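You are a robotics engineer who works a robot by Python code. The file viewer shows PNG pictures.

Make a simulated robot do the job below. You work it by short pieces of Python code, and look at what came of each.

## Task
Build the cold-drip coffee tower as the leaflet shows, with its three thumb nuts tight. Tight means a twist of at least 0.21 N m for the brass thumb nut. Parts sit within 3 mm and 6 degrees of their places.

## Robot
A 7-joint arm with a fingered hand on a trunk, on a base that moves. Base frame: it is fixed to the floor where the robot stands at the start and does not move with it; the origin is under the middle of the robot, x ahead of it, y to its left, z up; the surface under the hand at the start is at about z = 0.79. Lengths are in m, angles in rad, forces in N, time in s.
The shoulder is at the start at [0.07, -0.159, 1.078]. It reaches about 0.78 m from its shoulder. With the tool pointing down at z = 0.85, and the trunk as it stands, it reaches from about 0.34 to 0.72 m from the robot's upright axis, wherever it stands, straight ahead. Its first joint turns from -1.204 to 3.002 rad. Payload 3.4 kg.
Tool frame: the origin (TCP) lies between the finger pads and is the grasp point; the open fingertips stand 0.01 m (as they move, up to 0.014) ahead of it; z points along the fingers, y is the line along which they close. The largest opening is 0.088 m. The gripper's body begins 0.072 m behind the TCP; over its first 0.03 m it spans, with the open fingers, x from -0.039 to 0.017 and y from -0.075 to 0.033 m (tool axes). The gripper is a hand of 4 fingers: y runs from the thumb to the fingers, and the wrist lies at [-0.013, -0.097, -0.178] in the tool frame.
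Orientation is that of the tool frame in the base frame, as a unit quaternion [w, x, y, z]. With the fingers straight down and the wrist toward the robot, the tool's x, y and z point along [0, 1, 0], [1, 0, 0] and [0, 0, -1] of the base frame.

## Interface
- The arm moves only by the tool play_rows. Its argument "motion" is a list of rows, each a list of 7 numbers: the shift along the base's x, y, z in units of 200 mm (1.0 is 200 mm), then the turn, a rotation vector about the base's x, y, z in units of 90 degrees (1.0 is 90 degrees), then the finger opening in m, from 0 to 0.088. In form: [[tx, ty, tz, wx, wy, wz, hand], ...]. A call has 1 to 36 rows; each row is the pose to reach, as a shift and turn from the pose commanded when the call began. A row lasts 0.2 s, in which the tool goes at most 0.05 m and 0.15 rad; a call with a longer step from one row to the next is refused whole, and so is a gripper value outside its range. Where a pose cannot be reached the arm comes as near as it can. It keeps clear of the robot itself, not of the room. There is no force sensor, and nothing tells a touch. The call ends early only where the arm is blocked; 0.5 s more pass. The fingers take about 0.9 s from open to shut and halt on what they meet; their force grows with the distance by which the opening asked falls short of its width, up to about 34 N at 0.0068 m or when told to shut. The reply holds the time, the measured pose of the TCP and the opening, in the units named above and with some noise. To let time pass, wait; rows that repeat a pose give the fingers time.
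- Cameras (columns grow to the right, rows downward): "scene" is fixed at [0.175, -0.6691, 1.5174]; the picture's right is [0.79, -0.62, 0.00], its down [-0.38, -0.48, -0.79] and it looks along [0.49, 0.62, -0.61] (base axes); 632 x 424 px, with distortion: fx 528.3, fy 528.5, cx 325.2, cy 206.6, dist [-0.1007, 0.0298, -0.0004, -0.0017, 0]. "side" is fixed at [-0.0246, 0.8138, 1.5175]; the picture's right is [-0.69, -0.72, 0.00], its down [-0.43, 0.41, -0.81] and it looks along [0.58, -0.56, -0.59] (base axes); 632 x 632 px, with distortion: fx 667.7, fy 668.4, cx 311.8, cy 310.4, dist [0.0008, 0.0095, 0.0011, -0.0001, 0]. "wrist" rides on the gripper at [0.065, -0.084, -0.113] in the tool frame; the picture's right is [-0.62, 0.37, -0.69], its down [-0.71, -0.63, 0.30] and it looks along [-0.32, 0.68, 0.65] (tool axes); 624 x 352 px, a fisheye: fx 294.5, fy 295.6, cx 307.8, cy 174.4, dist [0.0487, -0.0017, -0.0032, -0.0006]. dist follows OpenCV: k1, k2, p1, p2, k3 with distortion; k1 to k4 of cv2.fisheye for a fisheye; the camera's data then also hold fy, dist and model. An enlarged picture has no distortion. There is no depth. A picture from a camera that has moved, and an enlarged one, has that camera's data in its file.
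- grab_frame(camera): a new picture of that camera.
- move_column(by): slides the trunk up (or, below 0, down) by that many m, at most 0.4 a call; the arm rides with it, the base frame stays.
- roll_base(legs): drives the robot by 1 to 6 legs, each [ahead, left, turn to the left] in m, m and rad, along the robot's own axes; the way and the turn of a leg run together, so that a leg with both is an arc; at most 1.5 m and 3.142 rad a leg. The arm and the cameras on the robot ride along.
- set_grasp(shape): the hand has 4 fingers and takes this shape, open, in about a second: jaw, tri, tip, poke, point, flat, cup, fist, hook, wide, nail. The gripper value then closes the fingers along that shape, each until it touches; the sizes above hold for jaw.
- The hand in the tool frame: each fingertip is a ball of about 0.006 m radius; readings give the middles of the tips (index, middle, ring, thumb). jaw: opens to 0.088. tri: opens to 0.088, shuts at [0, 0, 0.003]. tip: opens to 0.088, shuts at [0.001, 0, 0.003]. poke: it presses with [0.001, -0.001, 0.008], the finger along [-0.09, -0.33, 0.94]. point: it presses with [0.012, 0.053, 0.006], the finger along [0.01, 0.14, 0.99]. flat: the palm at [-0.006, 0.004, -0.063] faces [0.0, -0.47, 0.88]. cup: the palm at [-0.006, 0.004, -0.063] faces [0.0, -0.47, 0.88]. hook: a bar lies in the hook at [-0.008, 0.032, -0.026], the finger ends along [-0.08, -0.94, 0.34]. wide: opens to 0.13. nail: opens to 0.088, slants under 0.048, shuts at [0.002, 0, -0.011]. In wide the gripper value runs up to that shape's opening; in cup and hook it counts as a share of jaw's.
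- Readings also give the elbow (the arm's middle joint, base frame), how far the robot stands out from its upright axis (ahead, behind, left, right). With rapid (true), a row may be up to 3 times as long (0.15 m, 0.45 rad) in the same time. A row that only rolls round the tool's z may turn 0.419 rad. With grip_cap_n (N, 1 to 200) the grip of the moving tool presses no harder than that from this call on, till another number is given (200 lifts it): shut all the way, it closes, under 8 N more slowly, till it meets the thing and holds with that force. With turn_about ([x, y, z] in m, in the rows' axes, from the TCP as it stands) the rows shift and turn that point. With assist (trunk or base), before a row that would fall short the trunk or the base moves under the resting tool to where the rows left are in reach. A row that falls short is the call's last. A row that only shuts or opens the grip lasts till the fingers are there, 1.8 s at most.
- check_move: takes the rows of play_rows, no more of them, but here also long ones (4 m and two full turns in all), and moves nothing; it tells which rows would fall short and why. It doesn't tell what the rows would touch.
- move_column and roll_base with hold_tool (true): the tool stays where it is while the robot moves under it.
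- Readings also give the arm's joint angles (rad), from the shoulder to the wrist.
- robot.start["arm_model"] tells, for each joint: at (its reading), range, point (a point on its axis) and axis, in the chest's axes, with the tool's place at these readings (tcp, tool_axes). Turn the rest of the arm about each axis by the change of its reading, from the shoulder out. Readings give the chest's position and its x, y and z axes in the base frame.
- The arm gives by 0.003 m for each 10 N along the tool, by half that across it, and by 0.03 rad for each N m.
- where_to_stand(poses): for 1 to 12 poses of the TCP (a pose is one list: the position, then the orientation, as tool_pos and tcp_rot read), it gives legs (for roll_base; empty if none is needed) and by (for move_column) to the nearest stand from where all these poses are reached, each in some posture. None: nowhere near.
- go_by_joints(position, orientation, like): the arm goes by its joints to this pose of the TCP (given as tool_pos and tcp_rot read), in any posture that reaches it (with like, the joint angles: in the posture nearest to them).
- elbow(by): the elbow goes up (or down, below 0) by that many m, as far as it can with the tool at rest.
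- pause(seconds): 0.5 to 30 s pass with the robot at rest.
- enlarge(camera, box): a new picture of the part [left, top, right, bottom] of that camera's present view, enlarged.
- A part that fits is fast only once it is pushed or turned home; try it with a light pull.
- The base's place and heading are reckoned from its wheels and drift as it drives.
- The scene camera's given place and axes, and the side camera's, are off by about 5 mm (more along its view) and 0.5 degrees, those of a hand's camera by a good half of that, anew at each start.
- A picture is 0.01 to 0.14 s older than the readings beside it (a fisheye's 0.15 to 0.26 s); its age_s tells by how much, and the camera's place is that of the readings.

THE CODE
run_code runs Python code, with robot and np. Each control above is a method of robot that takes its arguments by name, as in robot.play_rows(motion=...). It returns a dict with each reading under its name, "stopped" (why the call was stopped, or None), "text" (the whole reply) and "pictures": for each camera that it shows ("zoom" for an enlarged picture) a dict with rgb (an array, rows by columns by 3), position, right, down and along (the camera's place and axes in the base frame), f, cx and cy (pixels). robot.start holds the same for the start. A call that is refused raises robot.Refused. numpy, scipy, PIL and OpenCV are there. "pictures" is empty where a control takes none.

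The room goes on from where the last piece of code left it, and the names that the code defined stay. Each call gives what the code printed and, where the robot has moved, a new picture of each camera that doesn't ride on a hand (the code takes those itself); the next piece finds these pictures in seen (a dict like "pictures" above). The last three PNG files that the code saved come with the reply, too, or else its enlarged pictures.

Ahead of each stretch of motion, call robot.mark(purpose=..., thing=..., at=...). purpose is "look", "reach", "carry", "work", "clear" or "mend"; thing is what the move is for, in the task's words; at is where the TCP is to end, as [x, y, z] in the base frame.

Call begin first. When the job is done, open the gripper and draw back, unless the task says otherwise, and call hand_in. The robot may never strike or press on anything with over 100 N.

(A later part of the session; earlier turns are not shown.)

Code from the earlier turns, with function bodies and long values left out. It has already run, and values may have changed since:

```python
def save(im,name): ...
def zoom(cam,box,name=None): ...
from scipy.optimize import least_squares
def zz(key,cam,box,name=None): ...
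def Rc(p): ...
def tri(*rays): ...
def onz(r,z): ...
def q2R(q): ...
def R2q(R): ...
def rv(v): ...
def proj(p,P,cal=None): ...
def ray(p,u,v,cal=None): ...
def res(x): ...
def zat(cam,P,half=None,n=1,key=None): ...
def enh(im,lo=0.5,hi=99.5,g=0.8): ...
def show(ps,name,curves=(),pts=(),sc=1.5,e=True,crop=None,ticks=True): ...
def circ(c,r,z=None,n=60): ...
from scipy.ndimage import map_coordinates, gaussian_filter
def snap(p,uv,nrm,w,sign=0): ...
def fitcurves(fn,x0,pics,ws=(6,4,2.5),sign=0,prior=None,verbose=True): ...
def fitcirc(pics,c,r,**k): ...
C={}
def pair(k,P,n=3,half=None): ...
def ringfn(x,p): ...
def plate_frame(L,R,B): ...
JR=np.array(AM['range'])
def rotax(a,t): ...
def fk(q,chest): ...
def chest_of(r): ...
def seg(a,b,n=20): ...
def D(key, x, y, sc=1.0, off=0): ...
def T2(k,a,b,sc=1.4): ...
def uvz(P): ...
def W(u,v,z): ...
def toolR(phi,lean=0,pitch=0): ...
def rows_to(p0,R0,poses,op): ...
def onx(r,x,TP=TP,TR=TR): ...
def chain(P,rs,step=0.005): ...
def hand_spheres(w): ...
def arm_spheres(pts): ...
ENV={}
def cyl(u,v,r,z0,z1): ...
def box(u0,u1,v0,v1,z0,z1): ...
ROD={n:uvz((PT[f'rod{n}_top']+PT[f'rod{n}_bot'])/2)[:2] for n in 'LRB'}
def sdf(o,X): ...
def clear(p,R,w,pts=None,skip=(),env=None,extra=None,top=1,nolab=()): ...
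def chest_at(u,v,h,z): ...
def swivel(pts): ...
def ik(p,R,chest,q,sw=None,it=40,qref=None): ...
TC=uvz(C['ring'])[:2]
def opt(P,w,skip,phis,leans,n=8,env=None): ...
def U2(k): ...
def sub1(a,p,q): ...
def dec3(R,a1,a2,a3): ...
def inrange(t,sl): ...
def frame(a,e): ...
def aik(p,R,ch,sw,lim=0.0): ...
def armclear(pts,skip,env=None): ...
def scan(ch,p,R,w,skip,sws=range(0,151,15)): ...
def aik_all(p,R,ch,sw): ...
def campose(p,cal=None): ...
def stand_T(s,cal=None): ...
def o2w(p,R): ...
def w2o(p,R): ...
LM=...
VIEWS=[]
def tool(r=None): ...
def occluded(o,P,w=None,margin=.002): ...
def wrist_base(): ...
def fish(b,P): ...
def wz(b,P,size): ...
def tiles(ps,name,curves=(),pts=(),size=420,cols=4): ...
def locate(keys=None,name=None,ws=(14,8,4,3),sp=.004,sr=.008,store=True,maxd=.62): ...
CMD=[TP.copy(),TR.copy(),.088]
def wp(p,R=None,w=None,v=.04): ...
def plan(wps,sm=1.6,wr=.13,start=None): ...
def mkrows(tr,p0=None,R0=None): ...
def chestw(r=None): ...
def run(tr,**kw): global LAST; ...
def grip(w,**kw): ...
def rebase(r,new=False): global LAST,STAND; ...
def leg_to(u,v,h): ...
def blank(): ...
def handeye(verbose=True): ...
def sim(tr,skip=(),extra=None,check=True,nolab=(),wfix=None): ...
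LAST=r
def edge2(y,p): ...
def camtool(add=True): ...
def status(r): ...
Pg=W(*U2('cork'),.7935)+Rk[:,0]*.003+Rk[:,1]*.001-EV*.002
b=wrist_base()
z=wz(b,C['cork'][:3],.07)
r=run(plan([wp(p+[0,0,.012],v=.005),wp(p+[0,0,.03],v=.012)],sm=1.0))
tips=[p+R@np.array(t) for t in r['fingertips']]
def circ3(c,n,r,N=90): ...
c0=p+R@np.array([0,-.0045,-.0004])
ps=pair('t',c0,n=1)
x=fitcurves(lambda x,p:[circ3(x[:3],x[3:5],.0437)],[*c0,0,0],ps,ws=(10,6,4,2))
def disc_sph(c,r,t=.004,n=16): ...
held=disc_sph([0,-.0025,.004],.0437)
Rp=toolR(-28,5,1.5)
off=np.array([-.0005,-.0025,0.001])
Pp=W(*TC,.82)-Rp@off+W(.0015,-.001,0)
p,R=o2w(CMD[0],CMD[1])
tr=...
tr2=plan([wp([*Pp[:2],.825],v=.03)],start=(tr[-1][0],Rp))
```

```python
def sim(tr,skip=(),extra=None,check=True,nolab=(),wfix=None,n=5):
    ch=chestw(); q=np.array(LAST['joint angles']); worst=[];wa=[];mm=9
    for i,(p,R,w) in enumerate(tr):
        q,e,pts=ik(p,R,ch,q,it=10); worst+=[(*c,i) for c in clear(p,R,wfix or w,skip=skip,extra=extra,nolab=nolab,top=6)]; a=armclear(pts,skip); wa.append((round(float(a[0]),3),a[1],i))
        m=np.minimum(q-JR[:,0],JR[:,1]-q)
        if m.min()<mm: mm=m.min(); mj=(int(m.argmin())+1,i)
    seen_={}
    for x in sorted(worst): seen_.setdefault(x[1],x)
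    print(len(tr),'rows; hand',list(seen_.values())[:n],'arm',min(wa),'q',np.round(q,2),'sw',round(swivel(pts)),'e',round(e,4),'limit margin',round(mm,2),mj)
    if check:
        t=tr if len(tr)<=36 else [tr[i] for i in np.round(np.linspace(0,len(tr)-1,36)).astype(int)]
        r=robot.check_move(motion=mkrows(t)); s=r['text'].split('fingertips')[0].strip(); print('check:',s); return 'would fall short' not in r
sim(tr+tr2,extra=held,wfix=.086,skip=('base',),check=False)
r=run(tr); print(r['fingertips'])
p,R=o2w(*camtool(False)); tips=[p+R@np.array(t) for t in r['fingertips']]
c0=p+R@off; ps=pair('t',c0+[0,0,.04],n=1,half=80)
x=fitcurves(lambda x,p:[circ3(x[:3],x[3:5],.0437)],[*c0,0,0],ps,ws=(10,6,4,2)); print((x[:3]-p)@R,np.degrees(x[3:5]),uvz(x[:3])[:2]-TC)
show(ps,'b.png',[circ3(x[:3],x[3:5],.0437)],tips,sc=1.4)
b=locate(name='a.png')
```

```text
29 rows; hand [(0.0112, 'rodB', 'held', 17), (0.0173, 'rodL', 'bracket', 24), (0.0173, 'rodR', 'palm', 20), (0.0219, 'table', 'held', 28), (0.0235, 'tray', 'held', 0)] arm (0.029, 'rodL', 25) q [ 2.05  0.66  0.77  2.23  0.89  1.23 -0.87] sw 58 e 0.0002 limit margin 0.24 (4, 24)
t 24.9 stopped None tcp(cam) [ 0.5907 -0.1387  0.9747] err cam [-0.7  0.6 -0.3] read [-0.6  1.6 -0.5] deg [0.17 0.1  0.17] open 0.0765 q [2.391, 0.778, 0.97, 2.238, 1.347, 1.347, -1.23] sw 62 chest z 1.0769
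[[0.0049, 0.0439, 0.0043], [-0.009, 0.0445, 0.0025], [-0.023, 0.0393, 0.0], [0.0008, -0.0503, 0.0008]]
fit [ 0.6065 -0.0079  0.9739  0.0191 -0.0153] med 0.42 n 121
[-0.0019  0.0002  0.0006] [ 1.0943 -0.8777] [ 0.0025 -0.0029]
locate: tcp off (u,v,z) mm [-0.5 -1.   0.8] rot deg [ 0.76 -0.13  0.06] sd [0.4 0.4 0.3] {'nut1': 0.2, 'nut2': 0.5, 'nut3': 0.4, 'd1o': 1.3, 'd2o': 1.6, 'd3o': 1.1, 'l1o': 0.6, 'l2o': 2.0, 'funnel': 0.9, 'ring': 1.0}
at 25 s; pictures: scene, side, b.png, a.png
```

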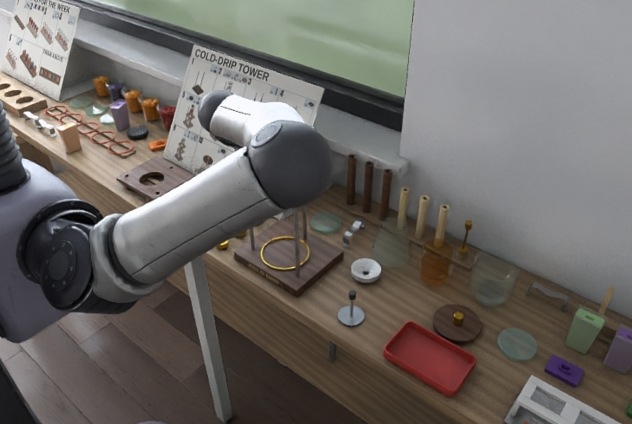

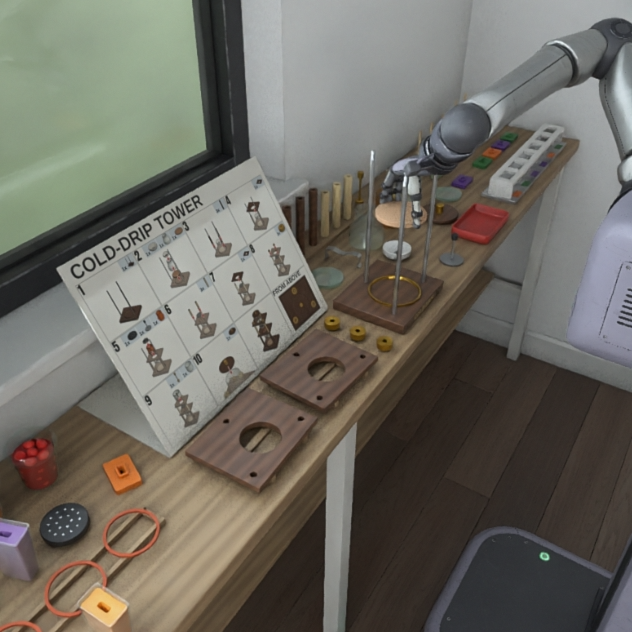

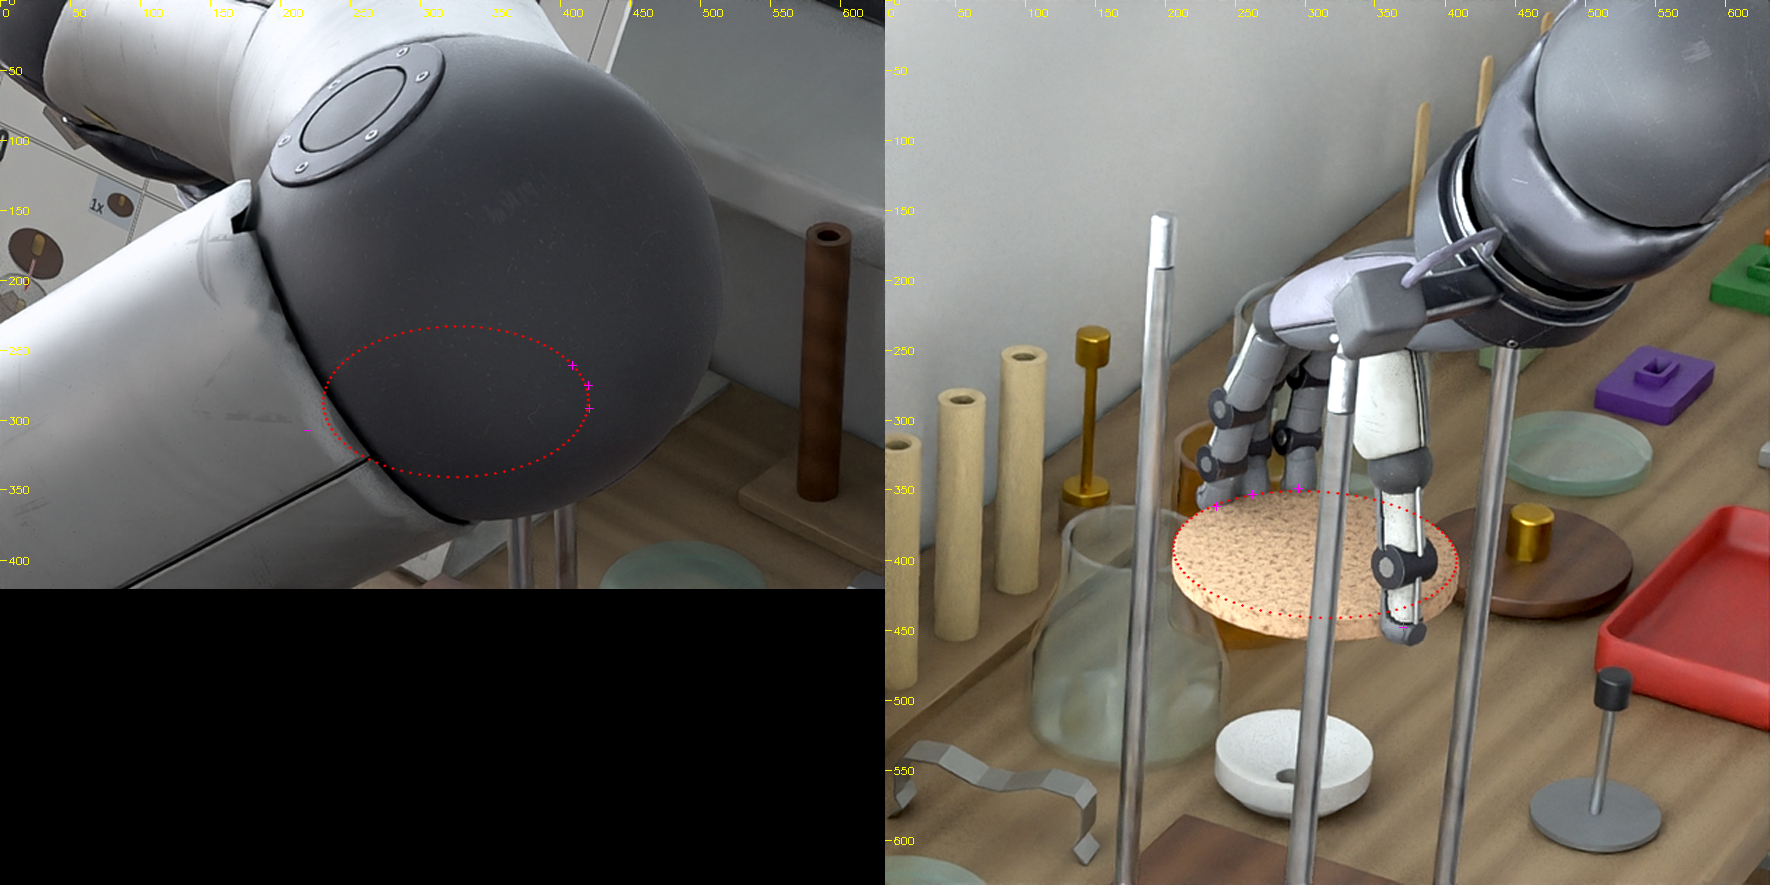

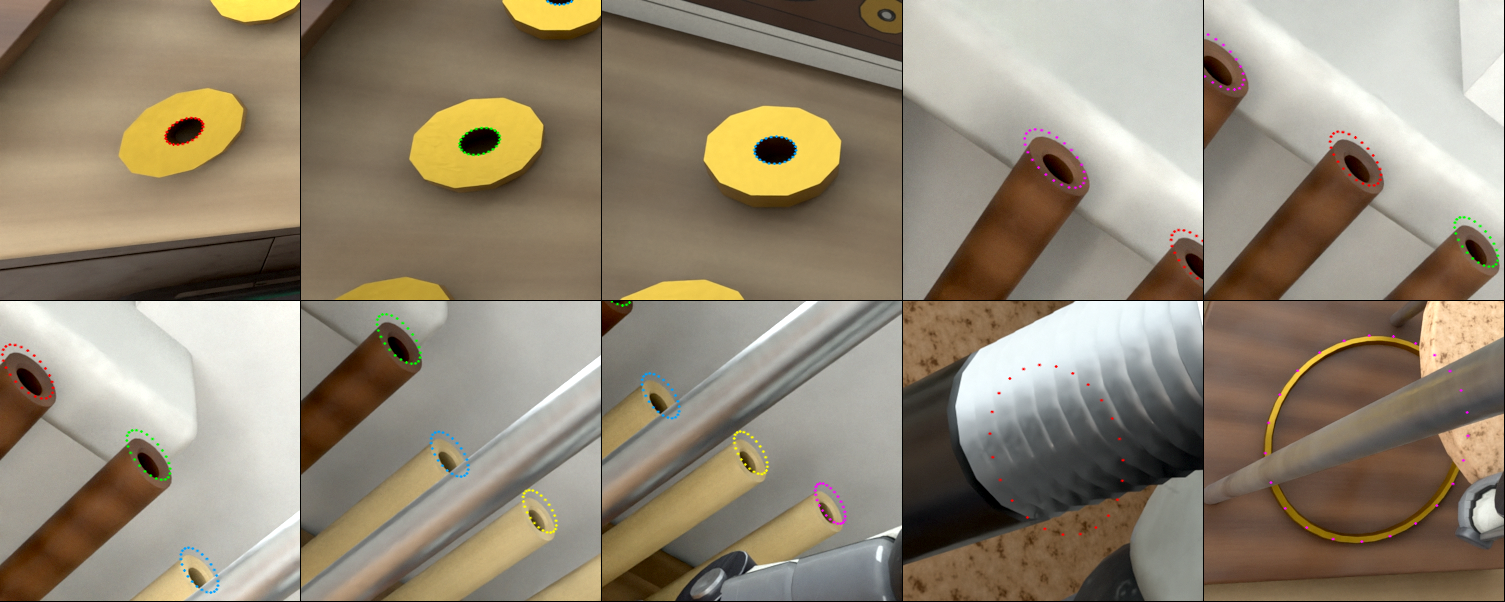

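```python
VIEWS.pop()
def shift_search(p,uv,rng,ok=None):
    g=gaussian_filter(p['rgb'].astype(float),(1.2,1.2,0)); gy,gx=np.gradient(g,axis=(0,1)); H,W_=g.shape[:2]
    t=np.roll(uv,-1,0)-np.roll(uv,1,0); t/=np.linalg.norm(t,axis=1)[:,None]; n=np.stack([t[:,1],-t[:,0]],1)
    if ok is not None: uv=uv[ok];n=n[ok]
    s=np.arange(-rng,rng+1); X=np.clip(np.round(uv[:,0][:,None,None]+s[None,None,:]).astype(int),0,W_-1); Y=np.clip(np.round(uv[:,1][:,None,None]+s[None,:,None]).astype(int),0,H-1)
    m=np.linalg.norm(gx[Y,X]*n[:,0,None,None,None]+gy[Y,X]*n[:,1,None,None,None],axis=-1); sc=np.sqrt(m).mean(0)
    i,j=np.unravel_index(sc.argmax(),sc.shape); return np.array([s[j],s[i]],float),sc.max()/np.median(sc)
def rod_occl(o,P):
    for n in 'LRB':
        c=W(*ROD[n],0)[:2]; d=P-o; t=np.clip((c-o[:2])@d[:2]/(d[:2]@d[:2]),0,1); X=o+t*d
        if np.linalg.norm(X[:2]-c)<RODR(X[2]) and X[2]<1.074 and t<.995: return True
    return False
RODR=lambda z:.0045
def locate(keys=None,name=None,sp=.003,sr=.006,store=True,maxd=.62,mm=7):
    b=wrist_base(); o,_=campose(b); ps=[]
    for k in(keys or LM):
        x=LM[k]; d=np.linalg.norm(x[:3]-o)
        if d>maxd or o[2]-x[2]<.25*d: continue
        c=circ(x,x[3],n=48); vis=np.array([not(occluded(o,P) or rod_occl(o,P)) for P in c])
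        if vis.mean()<.45: continue
        z=wz(b,x[:3],x[3]+.012)
        if z is None: continue
        z['lm']=k; z['loc']=np.zeros(6); z['c']=c; z['vis']=vis
        uv=proj(z,c); sh,qual=shift_search(z,uv,int(min(70,mm*1e-3/d*z['f'])),vis); z['ctr']=uv.mean(0)+sh; z['qual']=qual; z['mmpx']=d/z['f']*1e3
        if qual>1.45: ps.append(z)
    if len(ps)<1: print('too few landmarks',len(ps)); return b
    def setl(l):
        for p in ps: p['loc']=l
    def f0(l):
        setl(l); return np.concatenate([(proj(p,p['c']).mean(0)-p['ctr'])*p['mmpx']/.3 for p in ps]+[l[:3]/sp,l[3:]/sr])
    loc=least_squares(f0,np.zeros(6),loss='soft_l1',x_scale=1e-3).x; setl(loc)
    for w in(4,3):
        data=[]
        for p in ps:
            c=p['c']; uv=proj(p,c); t=np.roll(uv,-1,0)-np.roll(uv,1,0); t/=np.linalg.norm(t,axis=1)[:,None]; n=np.stack([t[:,1],-t[:,0]],1)
            q,ok,st=snap(p,uv+(p['ctr']-uv.mean(0)),n,w); data.append((c,q,n,ok&p['vis']))
        def f(l):
            setl(l); return np.concatenate([((proj(p,c)-q)*n).sum(1)[ok]*p['mmpx']/.25*.3 for p,(c,q,n,ok) in zip(ps,data)]+[l[:3]/sp,l[3:]/sr])
        s=least_squares(f,loc,loss='cauchy',f_scale=.8,x_scale=1e-3); loc=s.x; setl(loc)
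    b['loc']=loc; Cv=np.linalg.inv(s.jac.T@s.jac+1e-3*np.eye(6))
    per={p['lm']:round(float(np.linalg.norm(proj(p,p['c']).mean(0)-p['ctr'])*p['mmpx']),1) for p in ps}
    p,R=o2w(*camtool(False)); oc,_=campose({k:v for k,v in b.items() if k!='loc'})
    dp=loc[:3]+np.cross(loc[3:],p-oc); b['tool']=(p+dp,rv(loc[3:])@R)
    print('locate: tcp off (u,v,z) mm',np.round(uvz(dp)*1e3,1),'rot deg',np.round(np.degrees(uvz(loc[3:])),2),'sd',np.round(np.sqrt(np.diag(Cv))[:3]*1e3,1),per)
    if store and len(ps)>=3: VIEWS.append(dict(b={k:v for k,v in b.items() if k not in('rgb','loc')},pose=campose(b),H=s.jac.T@s.jac+1e-3*np.eye(6),tool=(np.array(LAST['tool_pos']),q2R(LAST['tcp_rot'])),t=LAST['time']))
    if name: tiles(ps,name,[circ(x,x[3],n=24) for x in LM.values()],size=300,cols=5)
    return b
b=locate(name='a.png')
p,R=b['tool']; c0=p+R@off
z1=zat('side',c0); z2=wz(b,c0,.06)
x=fitcurves(lambda x,p:[circ3(x[:3],x[3:5],.0437)],[*c0,0,0],[z1,z2],ws=(14,8,4,2)); print((x[:3]-p)@R,np.degrees(x[3:5]),uvz(x[:3])[:2]-TC)
show([z1,z2],'b.png',[circ3(x[:3],x[3:5],.0437)],[p+R@np.array(t) for t in r['fingertips']],sc=1.4)
```

```text
locate: tcp off (u,v,z) mm [0.7 0.8 2.4] rot deg [0.15 0.15 0.21] sd [0.4 0.4 0.3] {'nut1': 0.3, 'nut2': 0.1, 'nut3': 0.2, 'd1o': 0.0, 'd2o': 0.1, 'd3o': 0.0, 'l1o': 0.1, 'l2o': 0.1, 'l3o': 3.8, 'ring': 0.5}
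fit [ 0.6048 -0.0047  0.9752  0.0189  0.001 ] med 0.72 n 148
[-0.0004 -0.0025  0.0018] [1.0837 0.058 ] [0.0016 0.0006]
at 25 s; pictures: a.png, b.png
```

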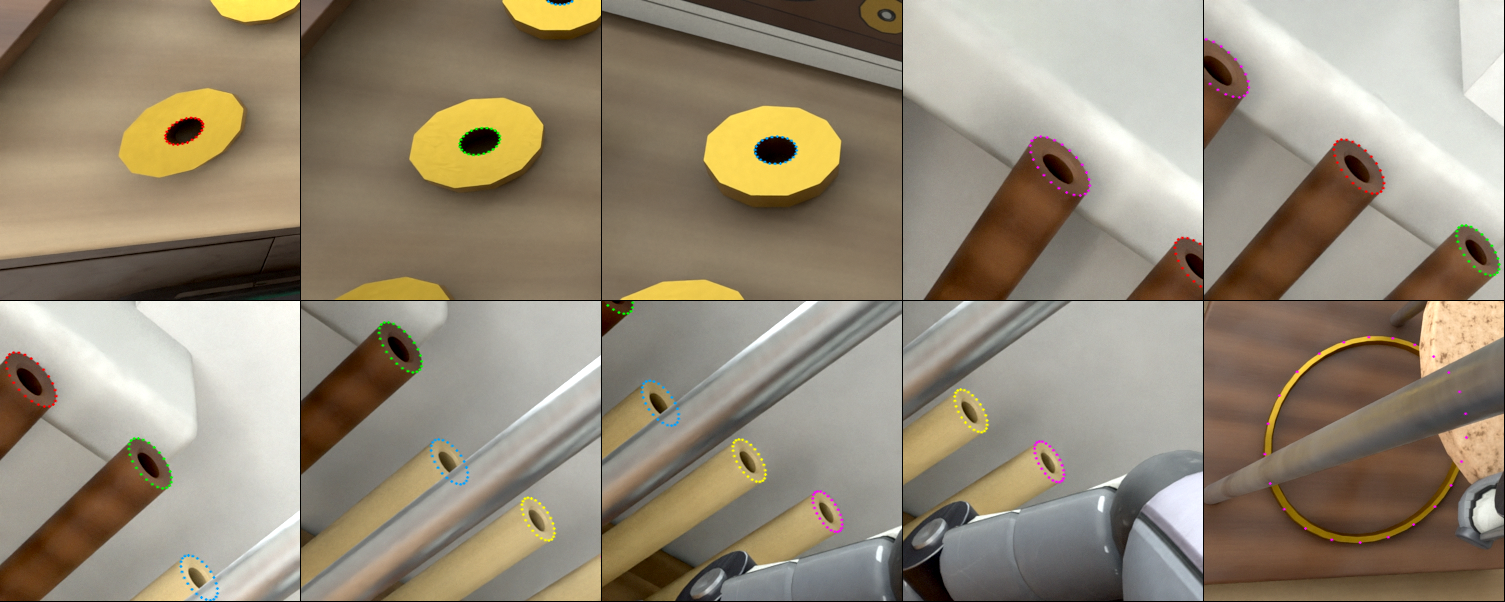

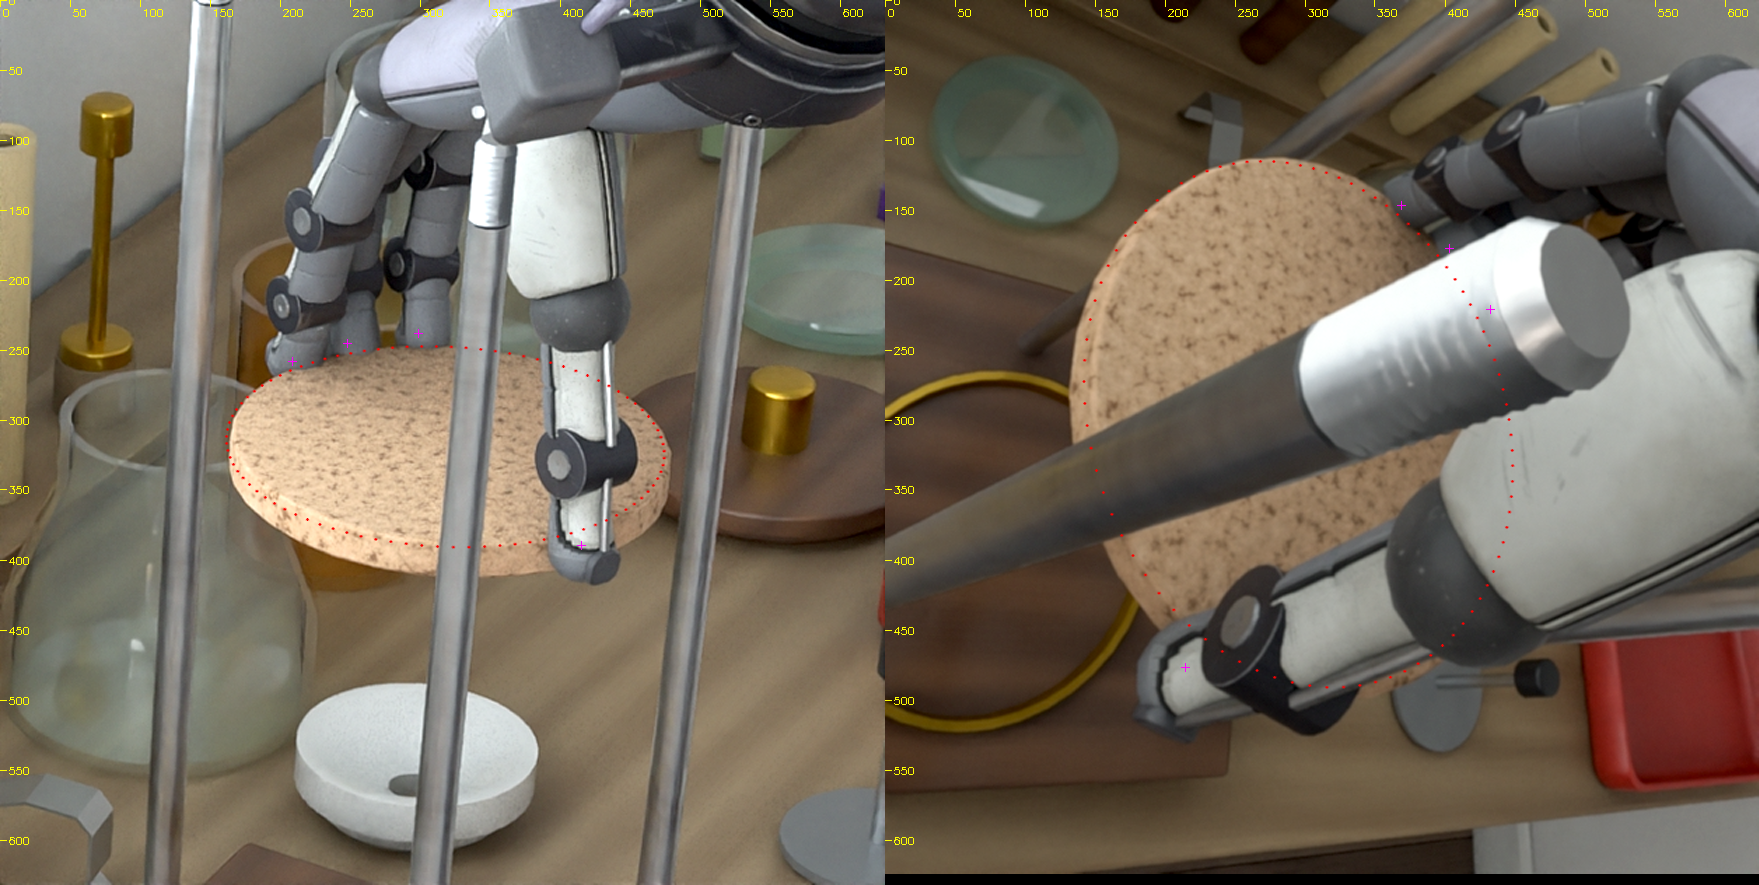

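```python
p,R=o2w(CMD[0],CMD[1]); P1=p+W(-.0012,-.0005,0); P1[2]=.83
tr=plan([wp([*P1[:2],.93],v=.02),wp([*P1[:2],.85],v=.028),wp(P1,v=.012)],sm=1.4)
r=run(tr); print(r['fingertips'])
b=locate(name='a.png')
p,R=b.get('tool',o2w(*camtool(False))); c0=p+R@np.array([-.0004,-.0025,.0018])
z0=zat('scene',c0);z1=zat('side',c0); z2=wz(b,c0,.07)
x=fitcurves(lambda x,p:[circ3(x[:3],x[3:5],.0437)],[*c0,0,0],[z0,z1,z2],ws=(10,6,4,2)); print((x[:3]-p)@R,np.degrees(x[3:5]),uvz(x[:3])[:2]-TC)
show([z0,z1,z2],'b.png',[circ3(x[:3],x[3:5],.0437),circ(C['ring'],C['ring'][3])],[p+R@np.array(t) for t in r['fingertips']],sc=1.1)
```

```text
t 27.2 stopped None tcp(cam) [ 0.5898 -0.1388  0.829 ] err cam [-0.4  1.  -1. ] read [-0.3 -0.8  0.6] deg [0.29 0.17 0.21] open 0.0767 q [2.039, 0.686, 0.798, 2.243, 0.887, 1.248, -0.901] sw 60 chest z 1.0774
[[0.0049, 0.0438, 0.0037], [-0.009, 0.0445, 0.0025], [-0.0232, 0.0404, 0.0013], [0.0001, -0.0499, 0.0006]]
locate: tcp off (u,v,z) mm [0.4 0.2 1. ] rot deg [-0.1   0.08  0.01] sd [0.6 0.8 0.5] {'nut2': 0.2, 'nut3': 0.1, 'ring': 0.3}
fit [ 0.603  -0.0056  0.8295 -0.0042 -0.0316] med 0.49 n 226
[-0.0005 -0.0032  0.0004] [-0.2408 -1.8101] [-0.0004  0.    ]
at 27 s; pictures: scene, side, a.png
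```

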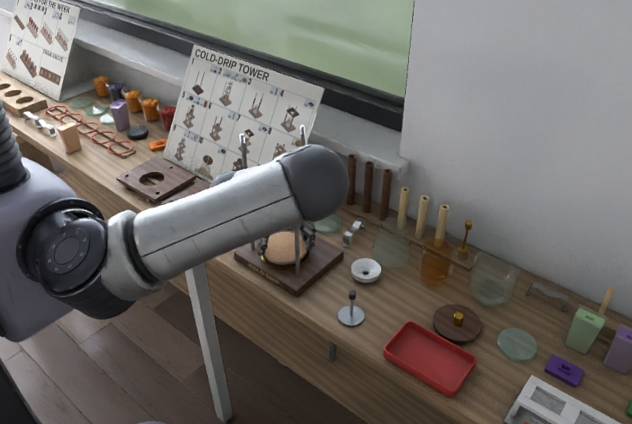

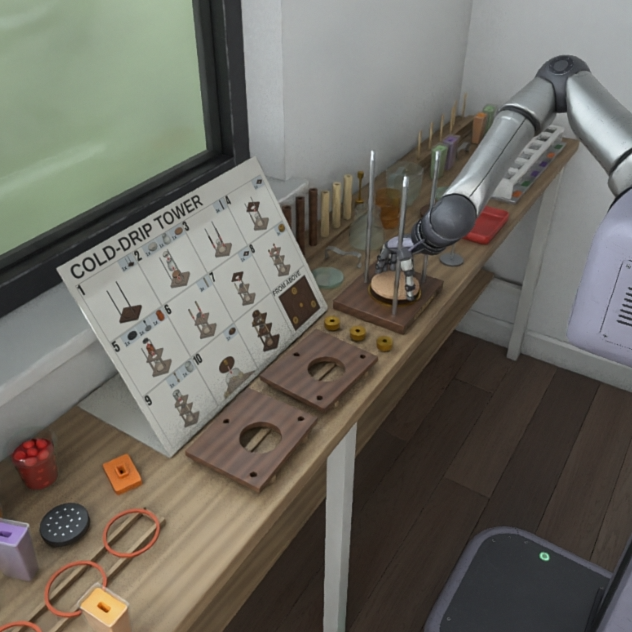

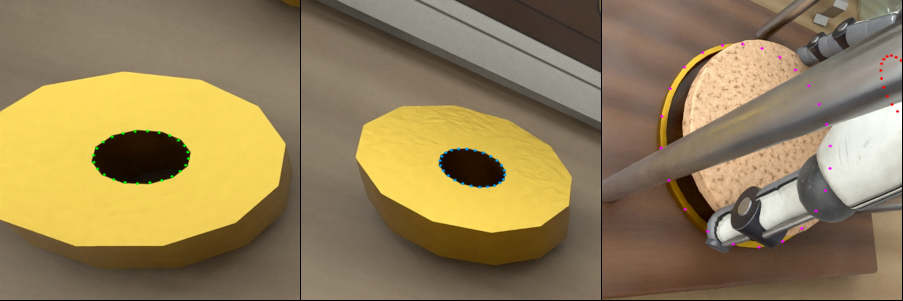

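```python
p,R=o2w(CMD[0],CMD[1]); P1=p+W(.0003,0,-.009)
r=run(plan([wp(P1,v=.004)],sm=1.0)); print(r['fingertips'])
robot.mark(purpose='clear',thing='cork coaster',at=[float(x) for x in (*P1[:2],1.12)])
r=grip(.097); print(r['fingertips'])
ps=pair('t',W(*TC,.816),n=1)
x=fitcurves(lambda x,p:[circ3(x[:3],x[3:5],.0437)],[*W(*TC,.816),0,0],ps,ws=(6,4,2)); print(x[2],np.degrees(x[3:5]),uvz(x[:3])[:2]-TC)
show(ps,'b.png',[circ3(x[:3],x[3:5],.0437)],sc=1.4)
```

```text
t 28.9 stopped None tcp(cam) [ 0.5891 -0.1388  0.821 ] err cam [-1.4  1.   0. ] read [-1.4  2.5  0.3] deg [ 0.2  -0.09  0.22] open 0.0766 q [2.018, 0.679, 0.787, 2.238, 0.857, 1.244, -0.881] sw 60 chest z 1.0775
[[0.0049, 0.0438, 0.0037], [-0.009, 0.0445, 0.0025], [-0.0232, 0.0404, 0.0013], [0.001, -0.0496, 0.001]]
t 30.4 stopped None tcp(cam) [ 0.5891 -0.1399  0.8201] err cam [-1.4 -0.1 -0.9] read [-1.2 -0.2 -1.7] deg [0.22 0.14 0.21] open 0.0952 q [2.014, 0.679, 0.785, 2.236, 0.857, 1.243, -0.881] sw 60 chest z 1.0774
[[0.0047, 0.0511, 0.0018], [-0.0088, 0.0549, 0.0011], [-0.0226, 0.0551, -0.0019], [0.0011, -0.055, -0.0015]]
fit [ 0.602  -0.0048  0.8182 -0.0078 -0.0004] med 0.31 n 174
0.8181599128898501 [-0.4447 -0.0246] [-0.0011  0.001 ]
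at 30 s; pictures: scene, side, b.png
```

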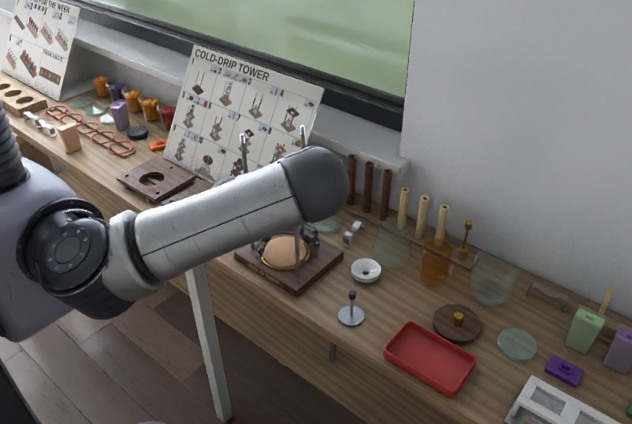

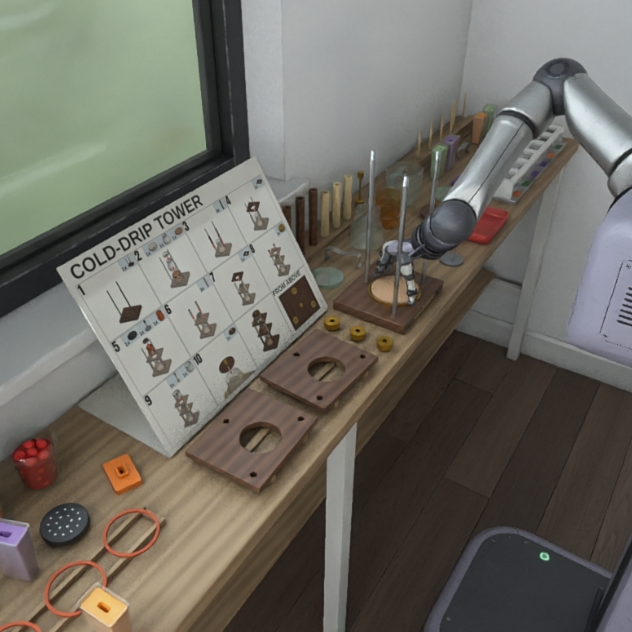

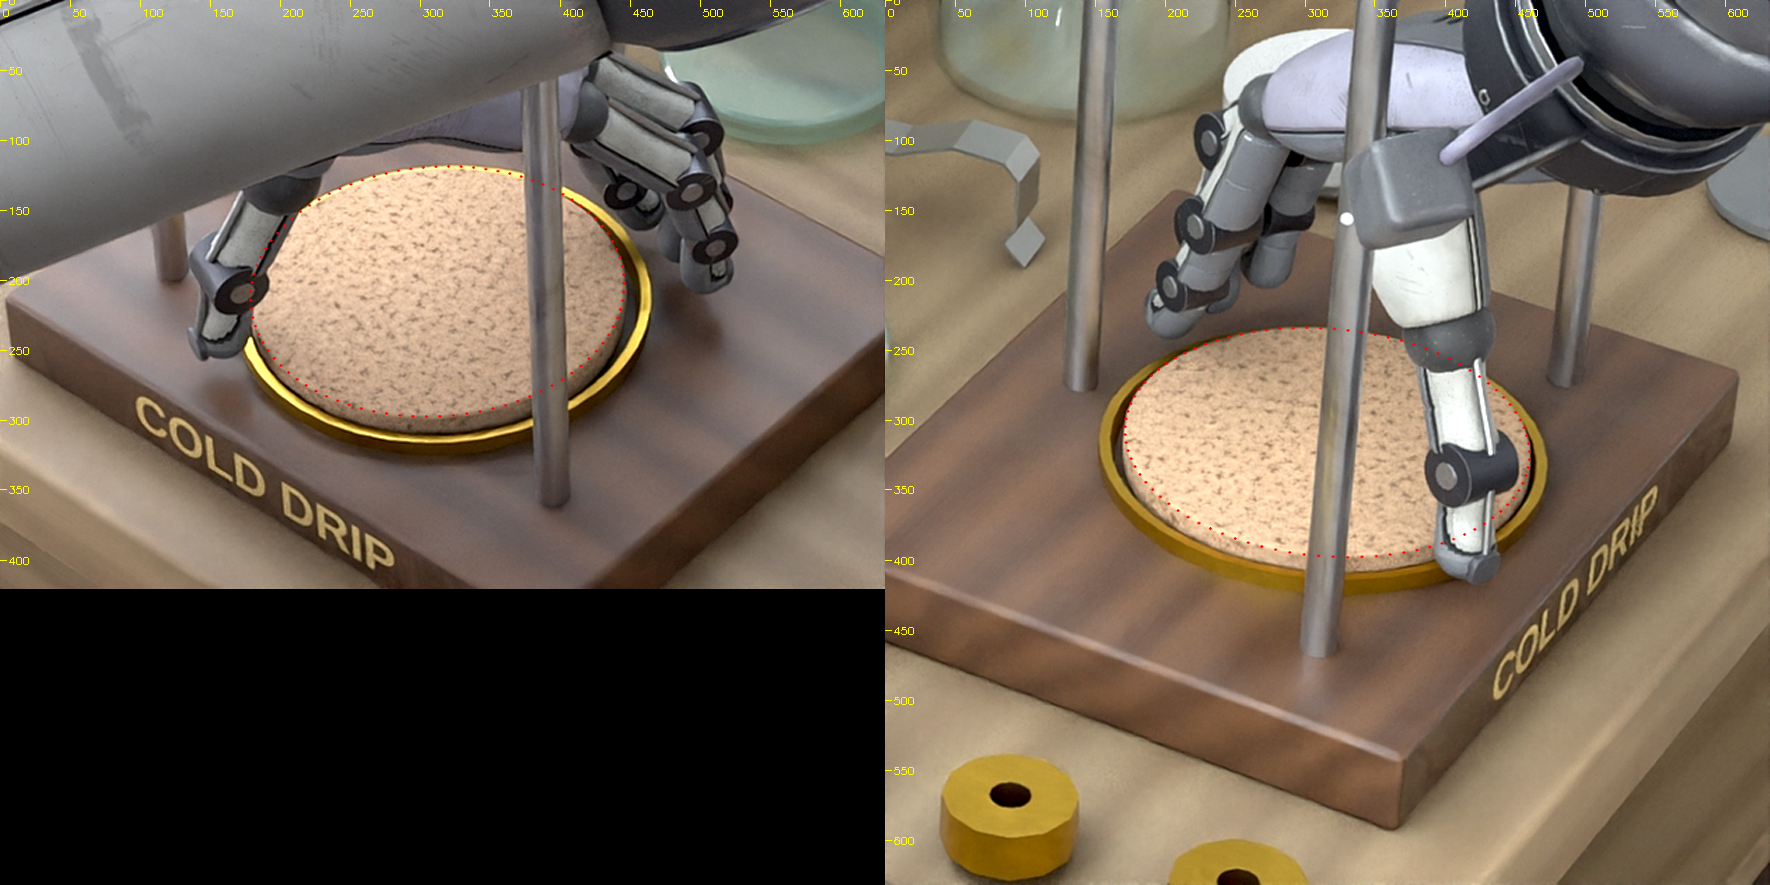

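```python
ZT=.790; ENV['table']=box(.5,.88,-1.2,1.5,.75,ZT)
ps=pair('t',[*C['carafe'][:2],.86],n=2); x=fitcirc(ps,C['carafe'][:3],.027,ws=(4,3,2)); print(x-C['carafe'])
LM['carafe']=C['carafe'].copy(); LM['amber']=C['amber'].copy(); LM['res']=C['res'].copy()
handeye()
p,R=o2w(CMD[0],CMD[1])
Rk=toolR(-5); Pk=np.array([*C['carafe'][:2],.864])-Rk@np.array([-.003,-.002,0])
tr1=plan([wp(p+[0,0,.03],v=.015),wp([*p[:2],1.12],v=.04),wp(W(.66,-.23,1.125),toolR(-12,2),.074,v=.04),wp([*Pk[:2],1.04],Rk,v=.04),wp([*Pk[:2],.895],v=.035)],sm=1.6)
if sim(tr1,skip=('base',)):
    pass
blank()
```

```text
fit [ 0.7805 -0.1249  0.8705  0.027 ] med 0.24 n 176
[-0.  0.  0.  0.]
wrist [-0.0004 -0.0005  0.0009 -0.0003 -0.0009 -0.0008] glob [ 0.0005 -0.0002 -0.0011] s1 [ 0.0004 -0.0017 -0.0026] sd [1.4 1.  1.5 1.7 1.  1.3]
   7.7 [ 1.8 -0.7 -1.7] [0.07 0.47 0.04]
   14.2 [ 0.2 -0.   0.1] [0.04 0.31 0.23]
   24.9 [0.3 0.3 2.5] [0.1  0.12 0.12]
   27.2 [0.1 0.3 0.7] [-0.16  0.05 -0.07]
21 rows; hand [(0.0118, 'rodB', 'index', 0), (0.0167, 'rodR', 'palm', 0), (0.0178, 'rodL', 'cam', 0), (0.02, 'carafe2', 'thumb', 20), (0.0251, 'l2', 'middle', 20)] arm (0.03, 'rodL', 0) q [ 2.02  0.95  0.94  1.57  1.36  0.81 -2.31] sw 69 e 0.0 limit margin 0.24 (4, 3)
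check: every row is in reach
at 30 s; pictures: scene, side
```

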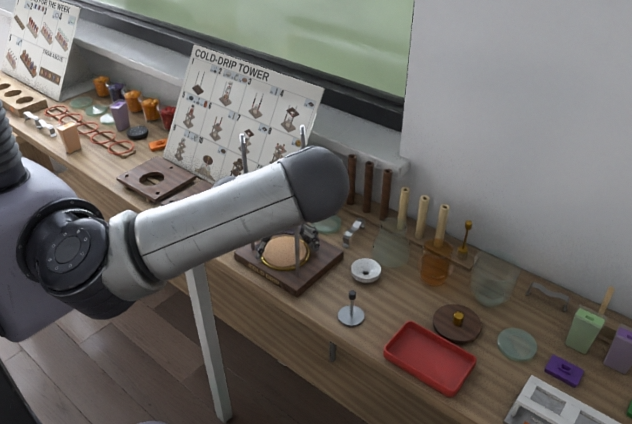

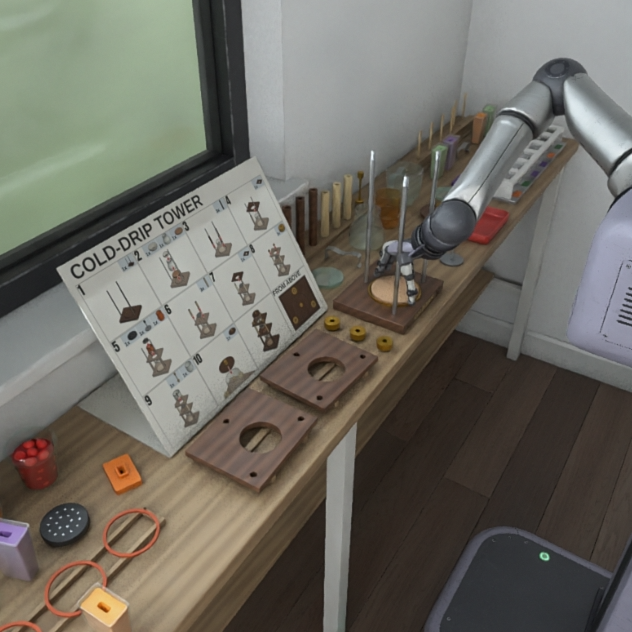

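```python
def mark(purpose,thing,at): robot.mark(purpose=purpose,thing=thing,at=[float(x) for x in at])
def cur(): return o2w(CMD[0],CMD[1])
p,R=cur()
r=run(plan([wp(p+[0,0,.03],v=.015),wp([*p[:2],1.105],v=.042)],sm=1.4))
mark('reach','glass carafe',Pk)
tr=plan([wp(W(.66,-.23,1.115),toolR(-12,2),.074,v=.04),wp([*Pk[:2],1.04],Rk,v=.04),wp([*Pk[:2],.893],v=.035)],sm=1.6)
if sim(tr):
    r=run(tr); print(r['fingertips']); b=locate(name='a.png'); p,R=b['tool']; print((C['carafe'][:3]-p)@R, uvz(p-cur()[0]))
```

```text
t 33.1 stopped None tcp(cam) [ 0.5897 -0.1392  1.1038] err cam [-0.8  0.4 -1.2] read [ 0.7  1.9 -0.7] deg [0.14 0.15 0.3 ] open 0.0941 q [2.566, 0.761, 1.145, 2.011, 1.646, 1.517, -1.518] sw 63 chest z 1.0774
12 rows; hand [(0.0183, 'carafe2', 'thumb', 11), (0.0247, 'l2', 'middle', 11), (0.0315, 'l1', 'index', 11), (0.0341, 'rodB', 'index', 0), (0.0416, 'l3', 'ring', 11)] arm (0.074, 'rodR', 11) q [ 2.01  0.95  0.94  1.57  1.35  0.81 -2.31] sw 69 e 0.0 limit margin 0.41 (1, 0)
check: every row is in reach
t 36.7 stopped None tcp(cam) [ 0.7329 -0.2894  0.8927] err cam [-3.6  0.5 -0.3] read [-4.6  1.4  0.7] deg [ 0.18 -0.05  0.3 ] open 0.0737 q [2.012, 0.963, 0.946, 1.59, 1.34, 0.822, -2.306] sw 70 chest z 1.0773
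[[0.0055, 0.0431, 0.0026], [-0.0097, 0.0425, 0.0026], [-0.0234, 0.0441, 0.0], [0.0, -0.0437, 0.002]]
locate: tcp off (u,v,z) mm [ 0.9  0.2 -0.5] rot deg [-0.03  0.03  0.09] sd [0.5 0.7 0.3] {'d3o': 0.0, 'l1o': 0.0, 'funnel': 0.2, 'carafe': 0.2}
[-0.0036  0.0007  0.0217] [-0.0027  0.0008 -0.0008]
at 37 s; pictures: scene, side, a.png
```

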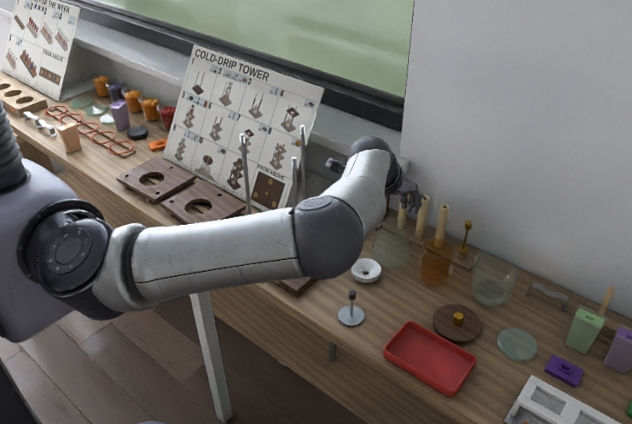

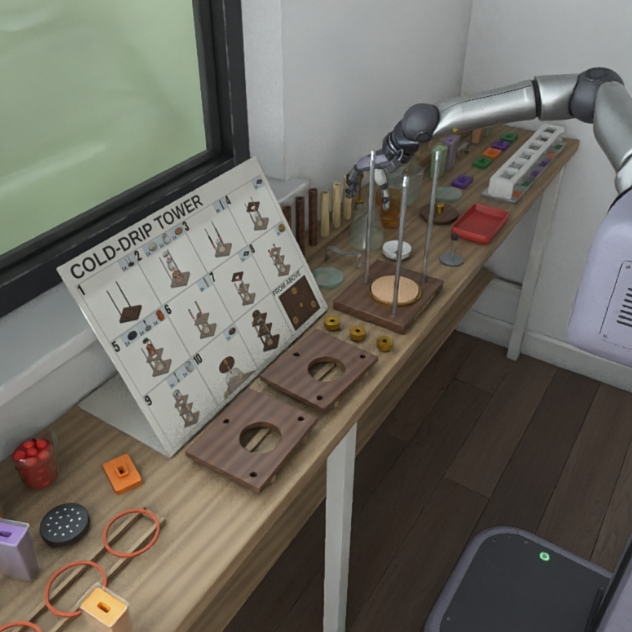

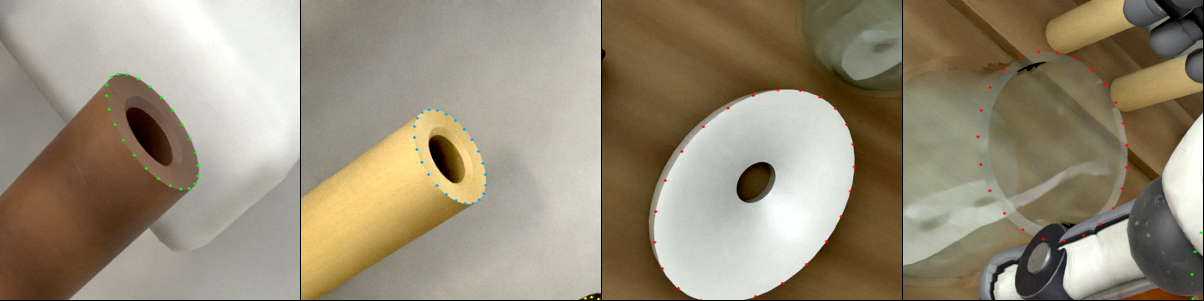

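```python
Pg=Pk+W(.002,-.0005,0)
r=run(plan([wp(Pg+[0,0,.012],v=.012),wp(Pg,v=.01)],sm=1.0))
r=grip(0.0,grip_cap_n=14); print(r['fingertips'])
mark('carry','glass carafe',W(*TC,.891))
p,R=cur(); r=run(plan([wp(p+[0,0,.008],v=.006),wp(p+[0,0,.035],v=.015)],sm=1.0)); print(r['fingertips'])
LM.pop('carafe'); b=locate(); p,R=b['tool']; c0=p+R@np.array([-.003,-.002,-.0065])
z0=zat('scene',c0-[0,0,.035]);z1=zat('side',c0-[0,0,.035]); z2=wz(b,c0,.05)
x=fitcurves(lambda x,p:[circ3(x[:3],x[3:5],.027)],[*c0,0,0],[z0,z1,z2],ws=(8,5,3,2)); print((x[:3]-p)@R,np.degrees(x[3:5]))
show([z0,z1,z2],'b.png',[circ3(x[:3],x[3:5],.027),circ(x,.037,x[2]-.0785)],[p+R@np.array(t) for t in r['fingertips']],sc=1.0)
```

```text
t 37.8 stopped None tcp(cam) [ 0.7363 -0.2908  0.8641] err cam [-2.2 -0.4  0.1] read [-1.2 -0.6  1.4] deg [ 0.06 -0.11  0.34] open 0.0737 q [1.957, 0.946, 0.923, 1.566, 1.297, 0.757, -2.267] sw 68 chest z 1.0773
t 39.6 stopped None tcp(cam) [ 0.7362 -0.2907  0.8641] err cam [-2.3 -0.3  0.1] read [-1.4 -0.6  1.2] deg [ 0.05 -0.11  0.35] open 0.0454 q [1.957, 0.946, 0.923, 1.567, 1.297, 0.757, -2.265] sw 68 chest z 1.0773
[[0.0049, 0.0287, 0.0034], [-0.0102, 0.0296, 0.0036], [-0.0232, 0.0252, 0.0], [0.0008, -0.03, 0.0025]]
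t 41.2 stopped None tcp(cam) [ 0.737  -0.29    0.8994] err cam [-1.5  0.5  0.4] read [-1.3 -0.5 -0.1] deg [0.02 0.   0.33] open 0.0449 q [2.025, 0.953, 0.942, 1.573, 1.367, 0.824, -2.325] sw 70 chest z 1.0778
[[0.0056, 0.0272, 0.0038], [-0.0104, 0.0289, 0.0039], [-0.0233, 0.0231, 0.0], [0.001, -0.031, 0.0037]]
locate: tcp off (u,v,z) mm [ 1.2  0.2 -1. ] rot deg [ 0.09  0.07 -0.01] sd [0.6 0.3 0.3] {'d3o': 0.0, 'l1o': 0.0, 'funnel': 0.5, 'amber': 0.3, 'res': 0.2}
fit [ 0.7818 -0.1245  0.9053 -0.0061 -0.001 ] med 0.42 n 215
[-0.0029 -0.0023 -0.0069] [-0.3485 -0.0588]
at 41 s; pictures: scene, side, b.png
```

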